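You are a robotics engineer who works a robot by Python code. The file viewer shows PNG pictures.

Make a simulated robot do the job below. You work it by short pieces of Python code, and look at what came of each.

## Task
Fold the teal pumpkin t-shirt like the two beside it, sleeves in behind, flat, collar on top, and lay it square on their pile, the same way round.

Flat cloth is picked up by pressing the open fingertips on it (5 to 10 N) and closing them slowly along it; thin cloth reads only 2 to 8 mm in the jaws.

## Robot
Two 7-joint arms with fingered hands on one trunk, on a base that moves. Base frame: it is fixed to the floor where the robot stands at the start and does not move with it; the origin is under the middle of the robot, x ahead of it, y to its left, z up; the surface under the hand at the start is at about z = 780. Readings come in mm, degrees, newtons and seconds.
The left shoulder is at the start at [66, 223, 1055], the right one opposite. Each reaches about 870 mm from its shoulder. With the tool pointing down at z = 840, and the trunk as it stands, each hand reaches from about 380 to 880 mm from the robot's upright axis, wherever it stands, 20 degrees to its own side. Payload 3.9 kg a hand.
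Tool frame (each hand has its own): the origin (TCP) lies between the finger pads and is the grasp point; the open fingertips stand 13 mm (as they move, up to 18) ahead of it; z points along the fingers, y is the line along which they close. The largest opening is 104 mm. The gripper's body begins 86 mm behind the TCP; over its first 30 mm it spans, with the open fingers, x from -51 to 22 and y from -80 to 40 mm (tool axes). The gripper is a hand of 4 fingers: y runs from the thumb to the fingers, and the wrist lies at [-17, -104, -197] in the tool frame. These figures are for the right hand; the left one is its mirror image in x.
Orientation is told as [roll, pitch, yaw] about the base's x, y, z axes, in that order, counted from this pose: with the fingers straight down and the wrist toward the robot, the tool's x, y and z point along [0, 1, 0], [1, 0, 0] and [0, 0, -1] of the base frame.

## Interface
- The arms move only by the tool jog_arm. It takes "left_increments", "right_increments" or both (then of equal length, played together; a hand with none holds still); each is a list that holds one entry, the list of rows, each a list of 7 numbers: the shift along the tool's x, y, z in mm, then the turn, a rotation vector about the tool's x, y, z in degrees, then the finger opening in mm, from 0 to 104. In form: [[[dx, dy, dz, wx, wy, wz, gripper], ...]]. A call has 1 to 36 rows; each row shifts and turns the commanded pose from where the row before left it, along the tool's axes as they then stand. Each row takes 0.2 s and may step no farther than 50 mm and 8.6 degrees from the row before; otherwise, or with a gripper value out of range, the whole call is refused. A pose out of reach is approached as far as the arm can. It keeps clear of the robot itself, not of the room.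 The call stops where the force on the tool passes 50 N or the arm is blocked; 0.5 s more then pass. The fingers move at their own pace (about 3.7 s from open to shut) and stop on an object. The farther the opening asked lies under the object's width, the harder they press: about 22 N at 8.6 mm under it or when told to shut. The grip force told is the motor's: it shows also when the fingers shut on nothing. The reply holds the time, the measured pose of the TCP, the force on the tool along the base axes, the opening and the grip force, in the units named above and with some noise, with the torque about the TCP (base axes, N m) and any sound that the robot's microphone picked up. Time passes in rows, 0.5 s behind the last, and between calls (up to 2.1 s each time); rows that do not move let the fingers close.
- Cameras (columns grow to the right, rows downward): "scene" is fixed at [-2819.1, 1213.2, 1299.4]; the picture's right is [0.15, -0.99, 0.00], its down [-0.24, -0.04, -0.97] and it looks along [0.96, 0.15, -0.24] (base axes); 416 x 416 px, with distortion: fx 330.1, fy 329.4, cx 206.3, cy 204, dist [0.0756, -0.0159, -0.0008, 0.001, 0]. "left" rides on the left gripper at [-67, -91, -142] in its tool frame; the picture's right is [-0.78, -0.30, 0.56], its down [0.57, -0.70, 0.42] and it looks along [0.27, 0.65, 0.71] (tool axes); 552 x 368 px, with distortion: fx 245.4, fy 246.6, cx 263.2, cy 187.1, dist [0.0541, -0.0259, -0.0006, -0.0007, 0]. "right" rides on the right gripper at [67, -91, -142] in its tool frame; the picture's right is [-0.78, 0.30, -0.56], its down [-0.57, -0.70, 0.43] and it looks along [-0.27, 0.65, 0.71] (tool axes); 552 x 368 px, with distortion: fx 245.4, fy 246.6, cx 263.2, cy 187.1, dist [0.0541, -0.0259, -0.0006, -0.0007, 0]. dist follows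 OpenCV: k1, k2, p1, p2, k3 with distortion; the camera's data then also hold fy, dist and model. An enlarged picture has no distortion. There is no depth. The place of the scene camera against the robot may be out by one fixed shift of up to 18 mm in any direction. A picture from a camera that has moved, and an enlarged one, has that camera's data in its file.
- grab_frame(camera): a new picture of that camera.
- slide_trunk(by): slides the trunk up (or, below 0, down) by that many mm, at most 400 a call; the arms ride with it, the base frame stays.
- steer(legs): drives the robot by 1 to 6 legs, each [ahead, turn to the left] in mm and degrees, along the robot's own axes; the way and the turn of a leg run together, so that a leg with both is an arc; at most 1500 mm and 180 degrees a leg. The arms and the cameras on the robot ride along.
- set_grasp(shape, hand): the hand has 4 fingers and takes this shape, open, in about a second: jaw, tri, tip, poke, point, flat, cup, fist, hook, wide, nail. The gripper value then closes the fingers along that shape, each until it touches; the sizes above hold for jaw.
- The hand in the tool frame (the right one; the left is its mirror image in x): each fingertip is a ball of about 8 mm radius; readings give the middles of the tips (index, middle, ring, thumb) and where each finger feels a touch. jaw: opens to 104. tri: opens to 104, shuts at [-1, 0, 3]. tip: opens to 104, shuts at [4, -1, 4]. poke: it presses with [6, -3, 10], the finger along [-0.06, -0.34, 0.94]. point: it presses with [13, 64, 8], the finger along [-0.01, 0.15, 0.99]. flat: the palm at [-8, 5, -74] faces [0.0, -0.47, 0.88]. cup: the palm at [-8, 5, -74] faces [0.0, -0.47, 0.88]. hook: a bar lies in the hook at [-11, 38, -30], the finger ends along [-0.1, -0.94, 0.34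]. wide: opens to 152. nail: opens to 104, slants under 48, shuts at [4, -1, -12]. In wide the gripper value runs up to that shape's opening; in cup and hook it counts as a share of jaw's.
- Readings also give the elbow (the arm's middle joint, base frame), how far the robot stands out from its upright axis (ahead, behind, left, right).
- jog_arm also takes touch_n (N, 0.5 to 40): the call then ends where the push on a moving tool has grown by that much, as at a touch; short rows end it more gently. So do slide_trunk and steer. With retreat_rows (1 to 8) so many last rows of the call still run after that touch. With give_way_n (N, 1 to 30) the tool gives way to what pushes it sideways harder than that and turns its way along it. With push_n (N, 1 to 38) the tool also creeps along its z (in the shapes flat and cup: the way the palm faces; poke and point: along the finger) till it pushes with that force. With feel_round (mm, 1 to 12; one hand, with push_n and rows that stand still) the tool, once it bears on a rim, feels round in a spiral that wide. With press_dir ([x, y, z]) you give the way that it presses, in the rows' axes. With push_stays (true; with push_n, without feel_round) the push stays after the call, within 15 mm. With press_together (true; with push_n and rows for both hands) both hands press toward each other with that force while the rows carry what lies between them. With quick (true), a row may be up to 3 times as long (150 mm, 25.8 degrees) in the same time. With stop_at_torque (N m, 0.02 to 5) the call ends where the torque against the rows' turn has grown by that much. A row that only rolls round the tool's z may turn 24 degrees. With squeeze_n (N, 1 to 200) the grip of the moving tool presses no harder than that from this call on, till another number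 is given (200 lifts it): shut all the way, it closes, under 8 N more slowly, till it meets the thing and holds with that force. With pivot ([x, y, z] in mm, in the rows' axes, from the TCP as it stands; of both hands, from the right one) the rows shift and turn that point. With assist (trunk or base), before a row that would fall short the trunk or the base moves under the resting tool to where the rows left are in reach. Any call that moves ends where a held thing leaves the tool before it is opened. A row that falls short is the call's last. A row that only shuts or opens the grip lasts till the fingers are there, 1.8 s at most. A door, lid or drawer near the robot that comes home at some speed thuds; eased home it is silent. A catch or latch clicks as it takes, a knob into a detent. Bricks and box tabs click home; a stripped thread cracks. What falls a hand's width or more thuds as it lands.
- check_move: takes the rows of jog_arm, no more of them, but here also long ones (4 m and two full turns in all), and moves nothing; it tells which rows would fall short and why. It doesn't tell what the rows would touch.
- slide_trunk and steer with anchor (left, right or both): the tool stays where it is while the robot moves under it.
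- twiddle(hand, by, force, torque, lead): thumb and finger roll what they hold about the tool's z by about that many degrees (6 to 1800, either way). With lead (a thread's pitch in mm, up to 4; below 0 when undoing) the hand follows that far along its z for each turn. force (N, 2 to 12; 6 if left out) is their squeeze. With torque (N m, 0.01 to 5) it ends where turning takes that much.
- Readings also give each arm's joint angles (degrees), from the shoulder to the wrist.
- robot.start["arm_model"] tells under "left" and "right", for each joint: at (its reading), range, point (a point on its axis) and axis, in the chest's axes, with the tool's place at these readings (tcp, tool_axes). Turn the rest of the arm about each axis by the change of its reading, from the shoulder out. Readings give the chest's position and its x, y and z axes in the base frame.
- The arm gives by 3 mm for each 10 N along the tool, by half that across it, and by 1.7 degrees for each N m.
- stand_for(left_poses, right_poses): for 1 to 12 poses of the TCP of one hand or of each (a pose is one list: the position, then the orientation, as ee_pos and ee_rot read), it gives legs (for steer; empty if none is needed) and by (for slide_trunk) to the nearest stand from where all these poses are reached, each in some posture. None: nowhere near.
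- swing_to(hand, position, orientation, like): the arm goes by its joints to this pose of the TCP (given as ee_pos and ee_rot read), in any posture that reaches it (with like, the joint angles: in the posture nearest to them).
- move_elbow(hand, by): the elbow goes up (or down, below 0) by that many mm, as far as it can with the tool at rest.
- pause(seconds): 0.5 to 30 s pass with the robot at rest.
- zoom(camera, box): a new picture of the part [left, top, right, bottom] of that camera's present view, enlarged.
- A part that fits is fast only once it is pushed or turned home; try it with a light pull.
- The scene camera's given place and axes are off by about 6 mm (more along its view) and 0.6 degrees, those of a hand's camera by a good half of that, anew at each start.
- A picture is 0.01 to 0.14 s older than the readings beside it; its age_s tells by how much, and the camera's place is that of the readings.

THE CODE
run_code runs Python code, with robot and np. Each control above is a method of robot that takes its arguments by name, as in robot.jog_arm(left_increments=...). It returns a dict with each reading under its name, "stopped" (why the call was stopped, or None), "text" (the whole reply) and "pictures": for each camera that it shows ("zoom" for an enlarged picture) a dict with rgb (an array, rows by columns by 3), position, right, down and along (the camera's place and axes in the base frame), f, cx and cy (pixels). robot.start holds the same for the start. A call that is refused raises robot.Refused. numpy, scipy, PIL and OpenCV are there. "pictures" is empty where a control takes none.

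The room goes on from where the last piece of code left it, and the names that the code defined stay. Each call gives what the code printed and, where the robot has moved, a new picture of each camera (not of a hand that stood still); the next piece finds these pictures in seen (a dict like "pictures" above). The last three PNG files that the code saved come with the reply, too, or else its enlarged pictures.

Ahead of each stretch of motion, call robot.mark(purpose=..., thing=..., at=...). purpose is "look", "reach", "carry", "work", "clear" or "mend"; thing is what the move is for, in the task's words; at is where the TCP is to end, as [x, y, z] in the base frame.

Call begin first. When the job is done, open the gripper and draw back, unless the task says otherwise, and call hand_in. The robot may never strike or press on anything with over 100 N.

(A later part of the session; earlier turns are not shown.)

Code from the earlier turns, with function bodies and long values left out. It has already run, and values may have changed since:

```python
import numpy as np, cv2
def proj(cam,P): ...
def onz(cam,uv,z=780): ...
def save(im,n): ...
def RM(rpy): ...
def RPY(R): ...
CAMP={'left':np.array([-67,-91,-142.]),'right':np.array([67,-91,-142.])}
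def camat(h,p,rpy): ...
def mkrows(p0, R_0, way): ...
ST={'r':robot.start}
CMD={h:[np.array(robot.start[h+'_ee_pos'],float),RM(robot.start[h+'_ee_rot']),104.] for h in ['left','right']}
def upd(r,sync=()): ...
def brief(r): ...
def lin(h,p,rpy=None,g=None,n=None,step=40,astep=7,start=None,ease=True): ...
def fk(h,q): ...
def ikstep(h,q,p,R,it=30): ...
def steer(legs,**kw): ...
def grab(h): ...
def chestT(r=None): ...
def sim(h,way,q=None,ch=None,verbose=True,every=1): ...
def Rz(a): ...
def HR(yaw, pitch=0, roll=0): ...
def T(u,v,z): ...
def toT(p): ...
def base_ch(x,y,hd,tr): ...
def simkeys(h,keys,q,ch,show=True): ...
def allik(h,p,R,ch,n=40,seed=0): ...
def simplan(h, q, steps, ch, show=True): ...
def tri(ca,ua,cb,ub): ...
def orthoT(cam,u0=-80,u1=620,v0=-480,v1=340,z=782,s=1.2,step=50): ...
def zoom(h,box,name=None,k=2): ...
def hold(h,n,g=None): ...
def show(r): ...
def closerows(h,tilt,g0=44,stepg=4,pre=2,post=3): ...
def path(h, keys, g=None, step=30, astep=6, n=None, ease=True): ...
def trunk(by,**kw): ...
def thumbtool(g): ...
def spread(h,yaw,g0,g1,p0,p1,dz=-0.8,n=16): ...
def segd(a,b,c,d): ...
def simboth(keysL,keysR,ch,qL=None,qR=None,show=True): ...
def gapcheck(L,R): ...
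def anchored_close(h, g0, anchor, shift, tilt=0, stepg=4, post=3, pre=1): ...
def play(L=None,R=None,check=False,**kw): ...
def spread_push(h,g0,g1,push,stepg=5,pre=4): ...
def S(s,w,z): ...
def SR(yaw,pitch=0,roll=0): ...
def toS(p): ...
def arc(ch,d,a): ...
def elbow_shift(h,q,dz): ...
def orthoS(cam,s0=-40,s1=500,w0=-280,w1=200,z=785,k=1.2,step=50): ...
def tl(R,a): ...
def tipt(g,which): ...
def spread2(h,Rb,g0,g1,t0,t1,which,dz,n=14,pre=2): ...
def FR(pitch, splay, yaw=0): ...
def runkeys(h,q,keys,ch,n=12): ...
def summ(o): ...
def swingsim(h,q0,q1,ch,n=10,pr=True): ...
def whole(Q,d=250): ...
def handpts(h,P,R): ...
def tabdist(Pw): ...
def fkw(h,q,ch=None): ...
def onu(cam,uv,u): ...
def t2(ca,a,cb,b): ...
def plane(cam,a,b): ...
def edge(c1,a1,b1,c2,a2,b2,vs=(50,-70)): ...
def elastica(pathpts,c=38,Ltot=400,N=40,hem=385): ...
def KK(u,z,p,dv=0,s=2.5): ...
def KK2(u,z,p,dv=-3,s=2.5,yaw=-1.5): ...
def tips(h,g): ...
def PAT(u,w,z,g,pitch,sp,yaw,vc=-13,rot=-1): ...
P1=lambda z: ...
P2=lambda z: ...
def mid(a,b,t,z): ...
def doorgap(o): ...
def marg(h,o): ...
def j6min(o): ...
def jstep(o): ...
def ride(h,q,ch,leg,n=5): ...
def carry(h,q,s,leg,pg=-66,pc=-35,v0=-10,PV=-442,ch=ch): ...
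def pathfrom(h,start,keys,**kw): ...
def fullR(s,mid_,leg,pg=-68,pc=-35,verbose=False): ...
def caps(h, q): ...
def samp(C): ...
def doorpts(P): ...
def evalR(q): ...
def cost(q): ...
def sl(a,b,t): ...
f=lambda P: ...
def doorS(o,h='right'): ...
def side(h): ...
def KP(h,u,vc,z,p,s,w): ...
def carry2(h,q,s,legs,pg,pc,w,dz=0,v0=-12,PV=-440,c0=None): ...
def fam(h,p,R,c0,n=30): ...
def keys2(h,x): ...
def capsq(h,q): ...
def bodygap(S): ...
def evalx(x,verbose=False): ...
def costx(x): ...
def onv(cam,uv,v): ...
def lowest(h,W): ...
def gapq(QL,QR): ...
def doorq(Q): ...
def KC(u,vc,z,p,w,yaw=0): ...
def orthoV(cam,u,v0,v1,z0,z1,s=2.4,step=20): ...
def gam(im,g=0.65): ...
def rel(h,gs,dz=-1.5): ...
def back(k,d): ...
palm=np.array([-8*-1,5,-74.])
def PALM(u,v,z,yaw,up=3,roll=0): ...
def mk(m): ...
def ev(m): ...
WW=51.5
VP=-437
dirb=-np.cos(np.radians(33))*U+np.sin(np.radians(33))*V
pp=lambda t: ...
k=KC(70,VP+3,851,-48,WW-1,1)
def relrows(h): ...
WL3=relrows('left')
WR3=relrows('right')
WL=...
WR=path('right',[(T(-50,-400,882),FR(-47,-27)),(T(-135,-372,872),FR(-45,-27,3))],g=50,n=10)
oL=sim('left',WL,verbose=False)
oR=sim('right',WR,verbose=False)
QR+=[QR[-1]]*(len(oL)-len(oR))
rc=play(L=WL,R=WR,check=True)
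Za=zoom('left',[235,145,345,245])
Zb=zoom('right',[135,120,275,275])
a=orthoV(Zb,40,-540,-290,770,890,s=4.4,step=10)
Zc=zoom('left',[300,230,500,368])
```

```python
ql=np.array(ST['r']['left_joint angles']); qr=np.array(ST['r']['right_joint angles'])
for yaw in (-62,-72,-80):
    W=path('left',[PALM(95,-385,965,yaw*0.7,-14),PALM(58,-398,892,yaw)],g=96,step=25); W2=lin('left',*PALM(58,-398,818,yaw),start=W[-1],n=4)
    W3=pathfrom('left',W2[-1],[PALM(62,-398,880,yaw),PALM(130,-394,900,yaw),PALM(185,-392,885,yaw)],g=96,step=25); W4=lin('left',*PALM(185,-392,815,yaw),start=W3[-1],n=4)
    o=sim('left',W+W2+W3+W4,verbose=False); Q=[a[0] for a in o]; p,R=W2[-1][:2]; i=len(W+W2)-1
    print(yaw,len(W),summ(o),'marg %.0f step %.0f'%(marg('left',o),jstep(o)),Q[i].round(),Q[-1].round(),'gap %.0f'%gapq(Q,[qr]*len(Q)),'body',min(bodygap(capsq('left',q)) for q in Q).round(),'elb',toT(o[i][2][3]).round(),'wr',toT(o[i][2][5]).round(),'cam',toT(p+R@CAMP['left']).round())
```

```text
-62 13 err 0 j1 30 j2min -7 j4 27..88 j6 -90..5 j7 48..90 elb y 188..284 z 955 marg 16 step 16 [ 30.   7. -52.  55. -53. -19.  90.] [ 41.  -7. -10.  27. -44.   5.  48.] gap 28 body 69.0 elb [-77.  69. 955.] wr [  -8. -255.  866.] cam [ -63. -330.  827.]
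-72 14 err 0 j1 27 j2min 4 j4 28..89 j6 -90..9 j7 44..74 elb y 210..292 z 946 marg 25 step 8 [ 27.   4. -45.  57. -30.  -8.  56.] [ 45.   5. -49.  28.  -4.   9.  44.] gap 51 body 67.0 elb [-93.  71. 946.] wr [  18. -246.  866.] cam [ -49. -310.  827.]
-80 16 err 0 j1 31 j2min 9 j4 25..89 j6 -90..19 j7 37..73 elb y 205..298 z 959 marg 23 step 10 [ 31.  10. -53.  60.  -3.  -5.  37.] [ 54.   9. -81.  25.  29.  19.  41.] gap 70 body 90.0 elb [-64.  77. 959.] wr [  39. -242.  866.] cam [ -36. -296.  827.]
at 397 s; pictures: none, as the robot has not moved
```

```python
YW=-72
W=path('left',[PALM(95,-385,965,YW*0.7,-14),PALM(58,-398,892,YW)],g=96,step=25)
rc=play(L=W,check=True)
if 'every row' in rc['text']:
    robot.mark(purpose='work',thing="press the teal t-shirt flat on the pile",at=PALM(58,-398,825,YW)[0].round().tolist())
    r=play(L=W)
    r=play(L=lin('left',*PALM(58,-398,812,YW),n=16,ease=False),touch_n=10)
    print(toT(np.array(r['left_ee_pos'])+RM(r['left_ee_rot'])@palm).round(),r['left_joint angles'])
    Zb=zoom('right',[100,80,300,290]); save(gam(orthoV(Zb,40,-540,-290,770,900,s=4.4,step=10)),'zb.png')
```

```text
every row is in reach
left fingertips at the last pose, as now bent (base frame): [[308.0, -295.0, 891.0], [337.0, -294.0, 887.0], [358.0, -275.0, 887.0], [259.0, -265.0, 886.0]]
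t 400.3 stopped None
  left [296.5, -225.3, 823.1] [0.3, -30.8, -66.5] F [-0.1, 0.4, 1.0] open 0.0 grip 0.1 elb [148.0, 290.0, 970.0]
  right [96.4, -183.3, 871.7] [-27.2, -44.5, 8.5] F [-0.1, -0.4, -0.8] open 49.8 grip 0.1 elb [-425.1, 5.2, 953.2]
t 403.5 stopped stopped in row 13 (left hand): the force on the tool changed by as much as was asked; the commanded pose now lies on the row's line, as far along as the tool got
  left [294.5, -226.1, 772.7] [0.0, -31.3, -66.6] F [0.1, -0.4, 4.5] open 96.0 grip 0.0 elb [109.0, 271.1, 950.0]
  right [95.9, -183.2, 872.1] [-27.2, -44.6, 8.5] F [0.3, -0.3, -0.8] open 49.8 grip 0.1 elb [-425.1, 5.2, 953.2]
[  57. -399.  839.] [28.4, 7.9, -48.9, 62.0, -25.1, -12.2, 55.8]
at 404 s; pictures: scene, left, zb.png
```

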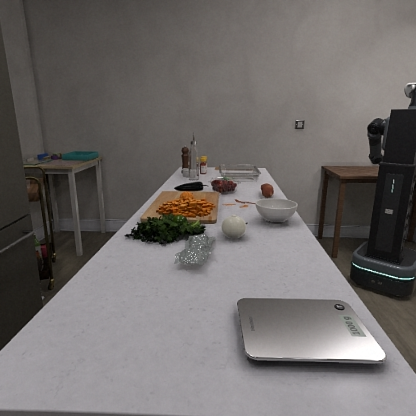

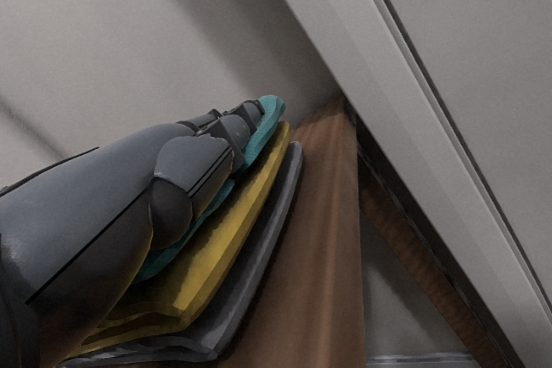

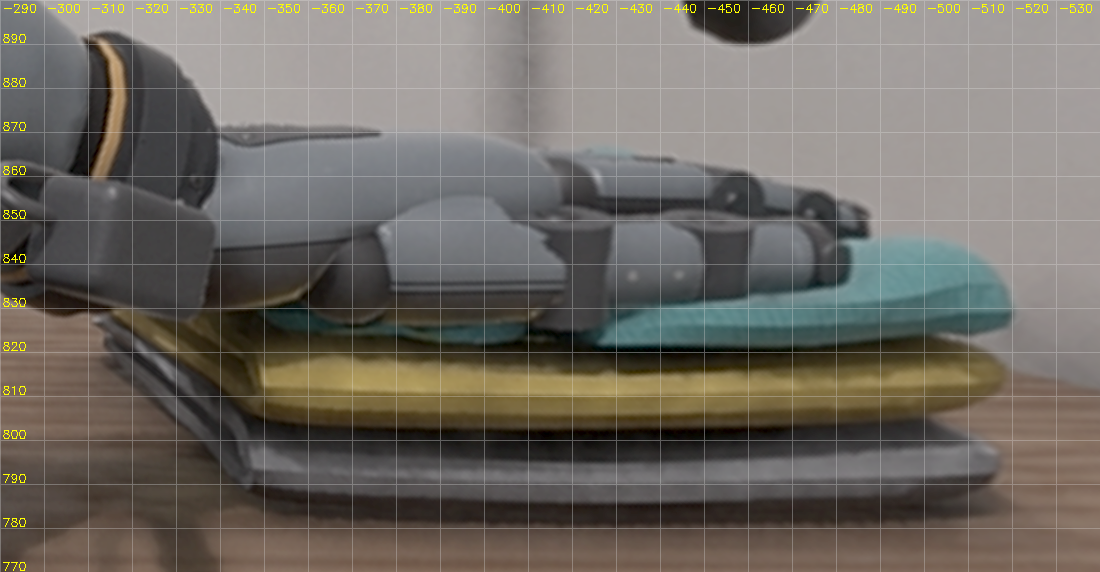

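```python
W3=path('left',[PALM(60,-398,878,YW),PALM(125,-394,898,YW),PALM(183,-392,884,YW)],g=96,step=22)
o=sim('left',W3+lin('left',*PALM(183,-392,820,YW),start=W3[-1],n=4),verbose=False); print(summ(o))
robot.mark(purpose='work',thing="press the teal t-shirt flat on the pile",at=PALM(183,-392,830,YW)[0].round().tolist())
r=play(L=W3)
Zb=zoom('right',[100,80,300,290]); save(gam(orthoV(Zb,40,-540,-290,770,900,s=4.4,step=10)),'zb0.png')
r=play(L=lin('left',*PALM(183,-392,818,YW),n=13,ease=False),touch_n=10)
print(toT(np.array(r['left_ee_pos'])+RM(r['left_ee_rot'])@palm).round(),r['left_joint angles'])
Zb=zoom('right',[100,80,300,290]); save(gam(orthoV(Zb,40,-540,-290,770,900,s=4.4,step=10)),'zb.png')
```

```text
err 0 j1 30 j2min 7 j4 31..72 j6 -20..8 j7 45..57 elb y 218..291 z 955
t 406.3 stopped None
  left [420.9, -206.6, 816.7] [0.2, -30.7, -66.7] F [-0.3, 0.1, 0.7] open 0.0 grip 0.1 elb [192.2, 267.1, 1015.9]
  right [96.6, -183.0, 871.9] [-27.2, -44.6, 8.5] F [0.1, -0.6, -0.9] open 49.8 grip 0.1 elb [-425.1, 5.2, 953.2]
t 409.0 stopped stopped in row 11 (left hand): the force on the tool changed by as much as was asked; the commanded pose now lies on the row's line, as far along as the tool got
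  left [419.4, -207.3, 776.1] [0.1, -30.7, -66.8] F [-0.9, 0.6, 4.5] open 96.0 grip 0.2 elb [168.0, 239.9, 1003.9]
  right [95.8, -182.9, 872.6] [-27.2, -44.6, 8.5] F [0.1, -0.6, -0.6] open 49.8 grip 0.0 elb [-425.1, 5.2, 953.2]
[ 183. -392.  842.] [44.6, 12.4, -55.0, 41.5, 0.7, 1.9, 47.1]
at 409 s; pictures: scene, left, zb0.png, zb.png
```

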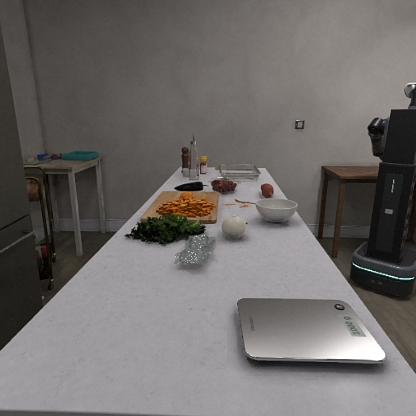

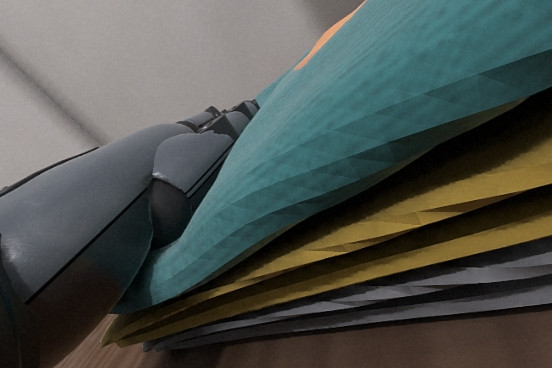

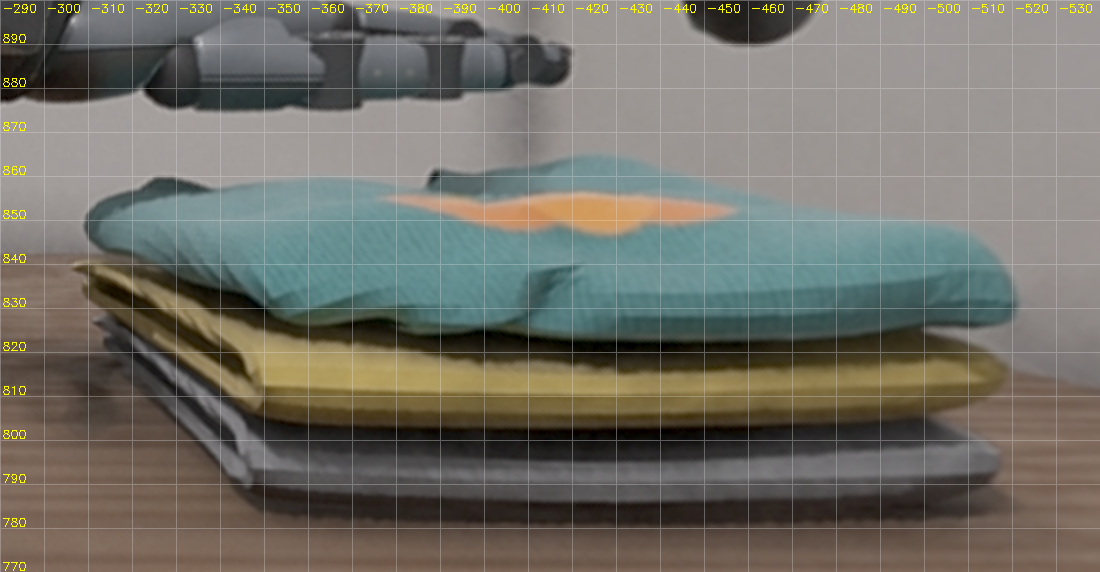

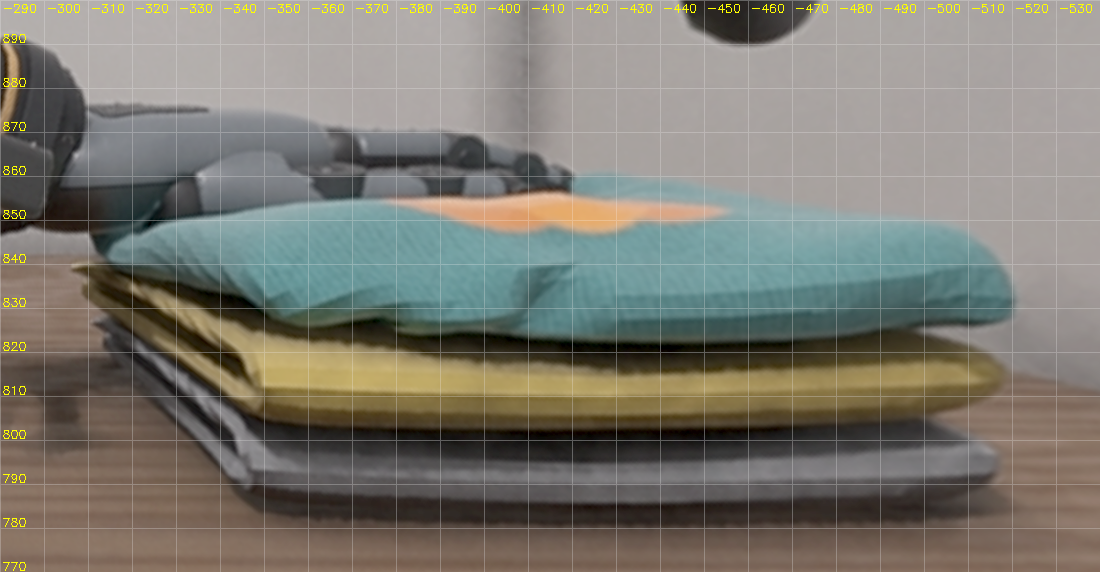

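```python
W=path('left',[PALM(180,-388,895,YW),PALM(150,-360,990,-48,-16),(T(140,-365,1000),FR(10,-14,-18))],g=96,step=28)
o=sim('left',W,verbose=False); print(len(W),summ(o),marg('left',o),o[-1][0].round())
rc=play(L=W,check=True)
if 'every row' in rc['text']:
    robot.mark(purpose='clear',thing="teal t-shirt on the pile",at=W[-1][0].round().tolist())
    r=play(L=W); print(r['left_joint angles'])
    cL=grab('left'); print(toT(cL['position']).round())
    Za=zoom('left',[215,125,505,368]); save(gam(orthoT(Za,-20,290,-570,-300,840,2.8,step=20),0.8),'p.png')
    Zb=zoom('right',[100,80,300,290]); save(gam(orthoV(Zb,40,-540,-290,770,900,s=4.4,step=10)),'zb.png')
```

```text
16 err 0 j1 45 j2min 15 j4 47..92 j6 -87..-1 j7 50..82 elb y 253..303 z 1007 27.533215982706082 [ 62.  27. -48.  86.  41. -87.  82.]
every row is in reach
left fingertips at the last pose, as now bent (base frame): [[463.0, -182.0, 1009.0], [477.0, -159.0, 995.0], [470.0, -130.0, 992.0], [426.0, -191.0, 1042.0]]
t 413.1 stopped None
  left [368.6, -150.6, 997.9] [-13.9, 9.7, -12.5] F [-0.2, 0.4, 0.6] open 96.0 grip 0.2 elb [236.0, 251.9, 1092.9]
  right [96.5, -183.4, 871.9] [-27.2, -44.6, 8.5] F [0.1, 0.0, -0.7] open 49.8 grip 0.1 elb [-424.9, 6.1, 953.0]
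[60.4, 25.8, -46.6, 86.4, 38.1, -88.5, 81.0]
[  71. -375. 1165.]
at 413 s; pictures: scene, left, p.png, zb.png
```

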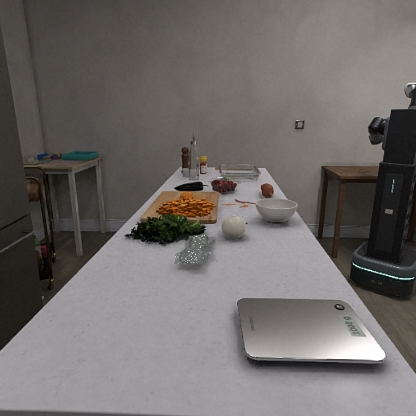

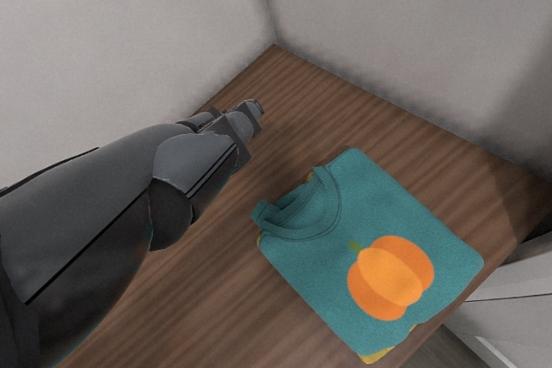

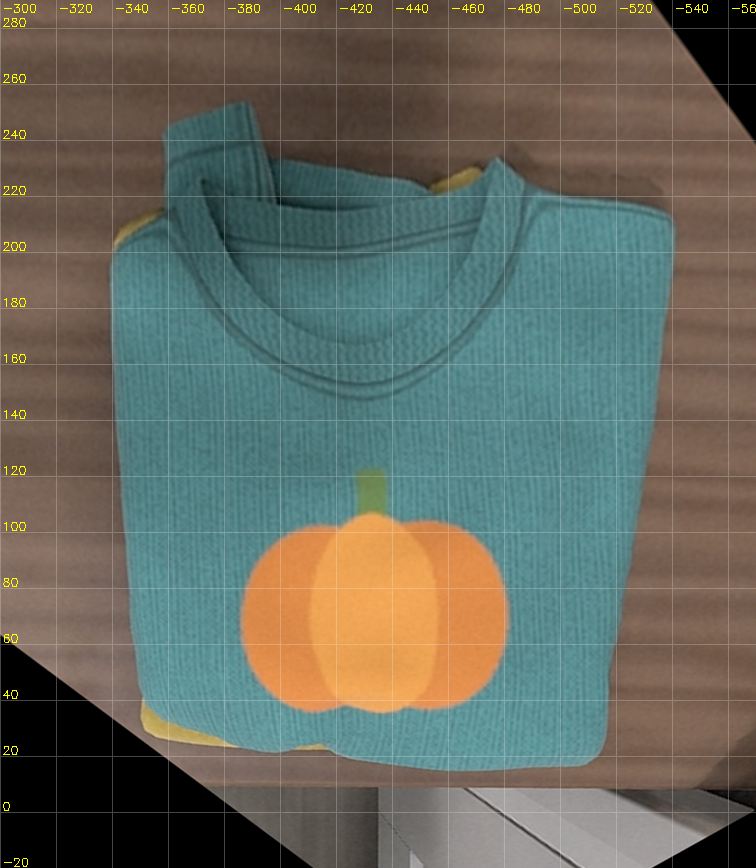

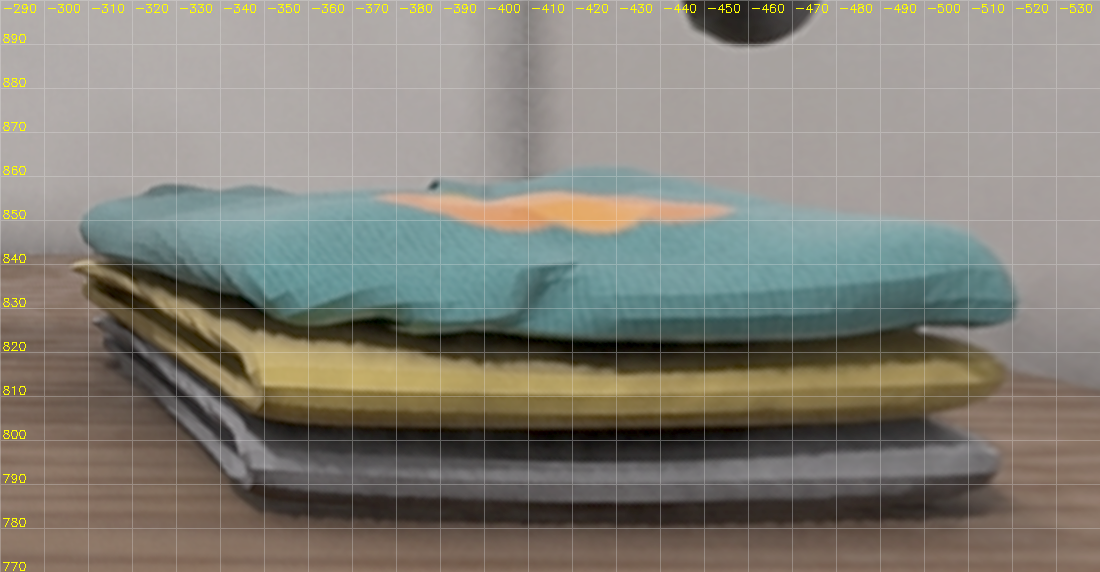

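```python
qr=np.array(ST['r']['right_joint angles'])
W=path('left',[(T(90,-285,1015),FR(4,-16,-20)),(T(35,-205,1020),FR(-4,-20,-22))],g=96,step=26)
o=sim('left',W,verbose=False); Q=[a[0] for a in o]; print(len(W),summ(o),marg('left',o),'gap',gapq(Q,[qr]*len(Q)).round())
rc=play(L=W,check=True)
if 'every row' in rc['text']:
    robot.mark(purpose='clear',thing="teal t-shirt on the pile",at=W[-1][0].round().tolist())
    r=play(L=W,R=hold('right',len(W),90))
    cL=grab('left'); print(toT(cL['position']).round())
    uv=proj(cL,np.array([T(u,v,z) for u in (10,255) for v in (-335,-545) for z in (780,855)])); box=[int(max(0,uv[:,0].min()-10)),int(max(0,uv[:,1].min()-10)),int(min(552,uv[:,0].max()+10)),int(min(368,uv[:,1].max()+10))]
    Za=zoom('left',box); save(gam(cv2.resize(Za['rgb'],None,fx=2,fy=2,interpolation=cv2.INTER_CUBIC),0.8),'za.png')
    Zb=zoom('right',[100,80,300,290]); save(gam(orthoV(Zb,40,-540,-290,770,900,s=4.4,step=10)),'zb.png')
    print(r['text'][-400:])
```

```text
9 err 0 j1 32 j2min 28 j4 92..141 j6 -95..-90 j7 82..91 elb y 267..423 z 1038 3.070060436804681 gap 206.0
every row is in reach
left fingertips at the last pose, as now bent (base frame): [[336.0, -34.0, 1053.0], [354.0, -15.0, 1039.0], [352.0, 13.0, 1031.0], [292.0, -37.0, 1080.0]]
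t 415.4 stopped None
  left [249.0, -1.1, 1018.4] [-19.9, -4.4, -16.5] F [-0.1, 0.4, 0.6] open 96.0 grip 0.0 elb [205.9, 422.0, 1034.1]
  right [96.6, -183.3, 872.0] [-27.2, -44.6, 8.5] F [0.3, -0.7, -0.6] open 91.4 grip 0.0 elb [-425.2, 5.1, 953.1]
[ -65. -181. 1168.]
left joints allow a turn about the tool's z of: [270.0, -70.0]
right joints allow a turn about the tool's z of: [10.0, -320.0]
trunk travel left (down, up): [-649.0, 291.0]
robot x, y, heading: [-205.3, 200.9, -31.3]
stands out: [600.0, 240.0, 480.0, 340.0]
chest position: [-206.7, 198.8, 1195.7]
chest axes: [[0.8515, -0.5244, 0.0001], [0.5244, 0.8515, -0.0001], [0.0, 0.0001, 1.0]]
stops so far: 2
at 415 s; pictures: scene, right, left, za.png, zb.png
```

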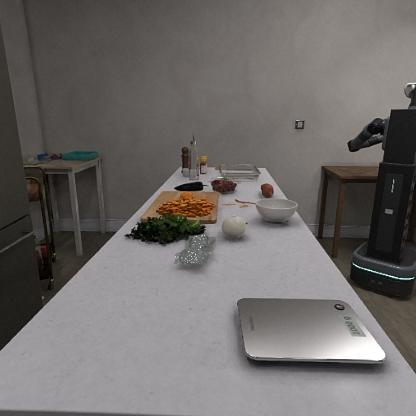

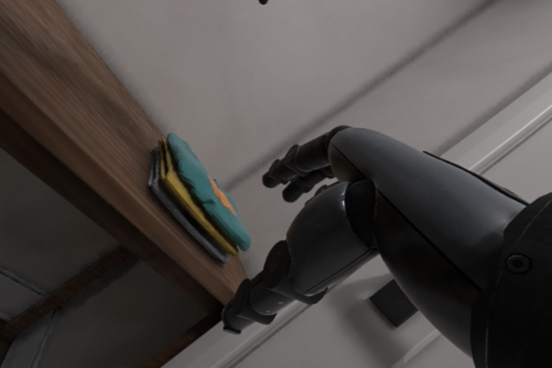

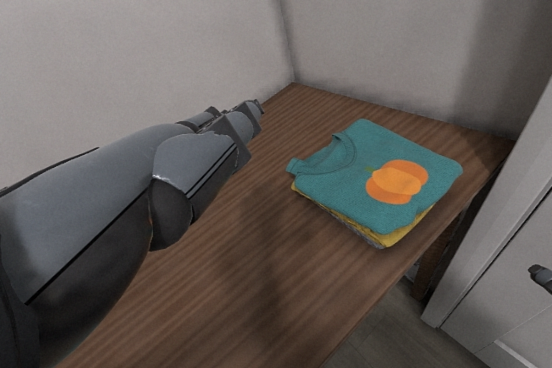

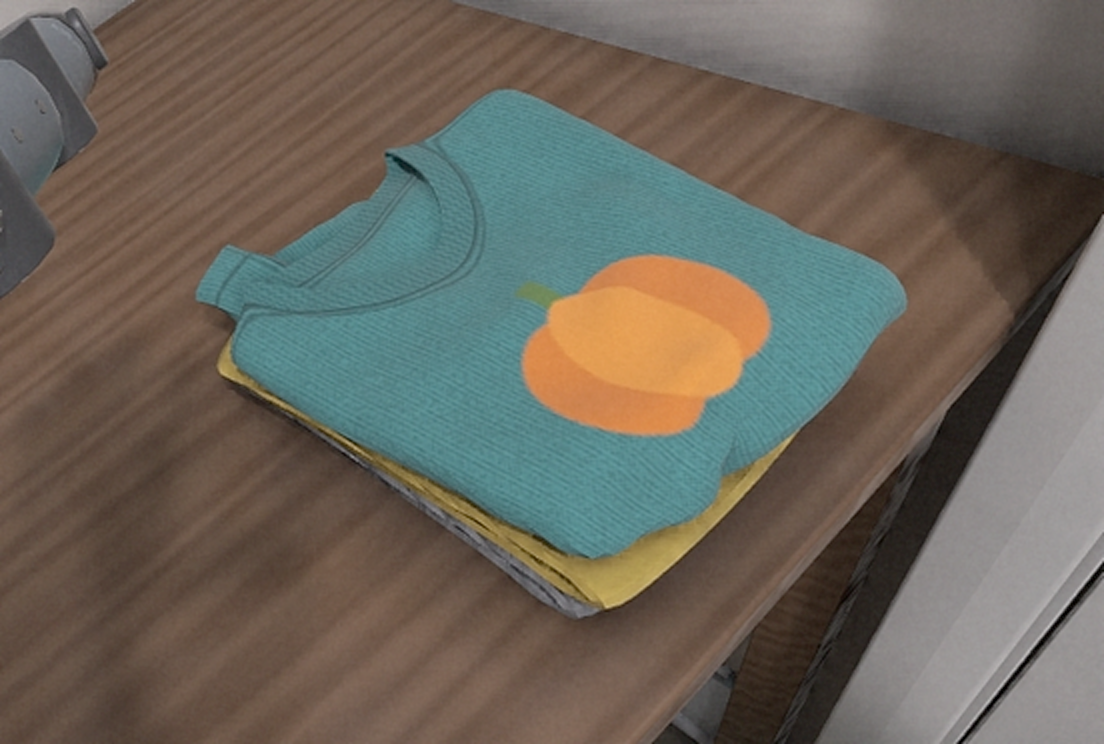

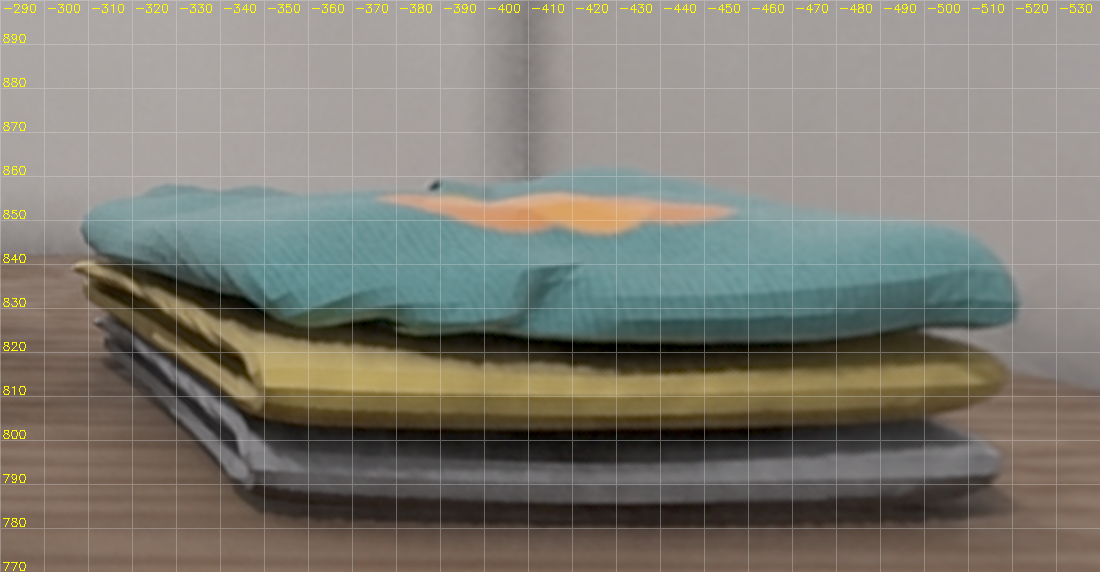

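Request:
hand_in()

```text
Handed in.
```

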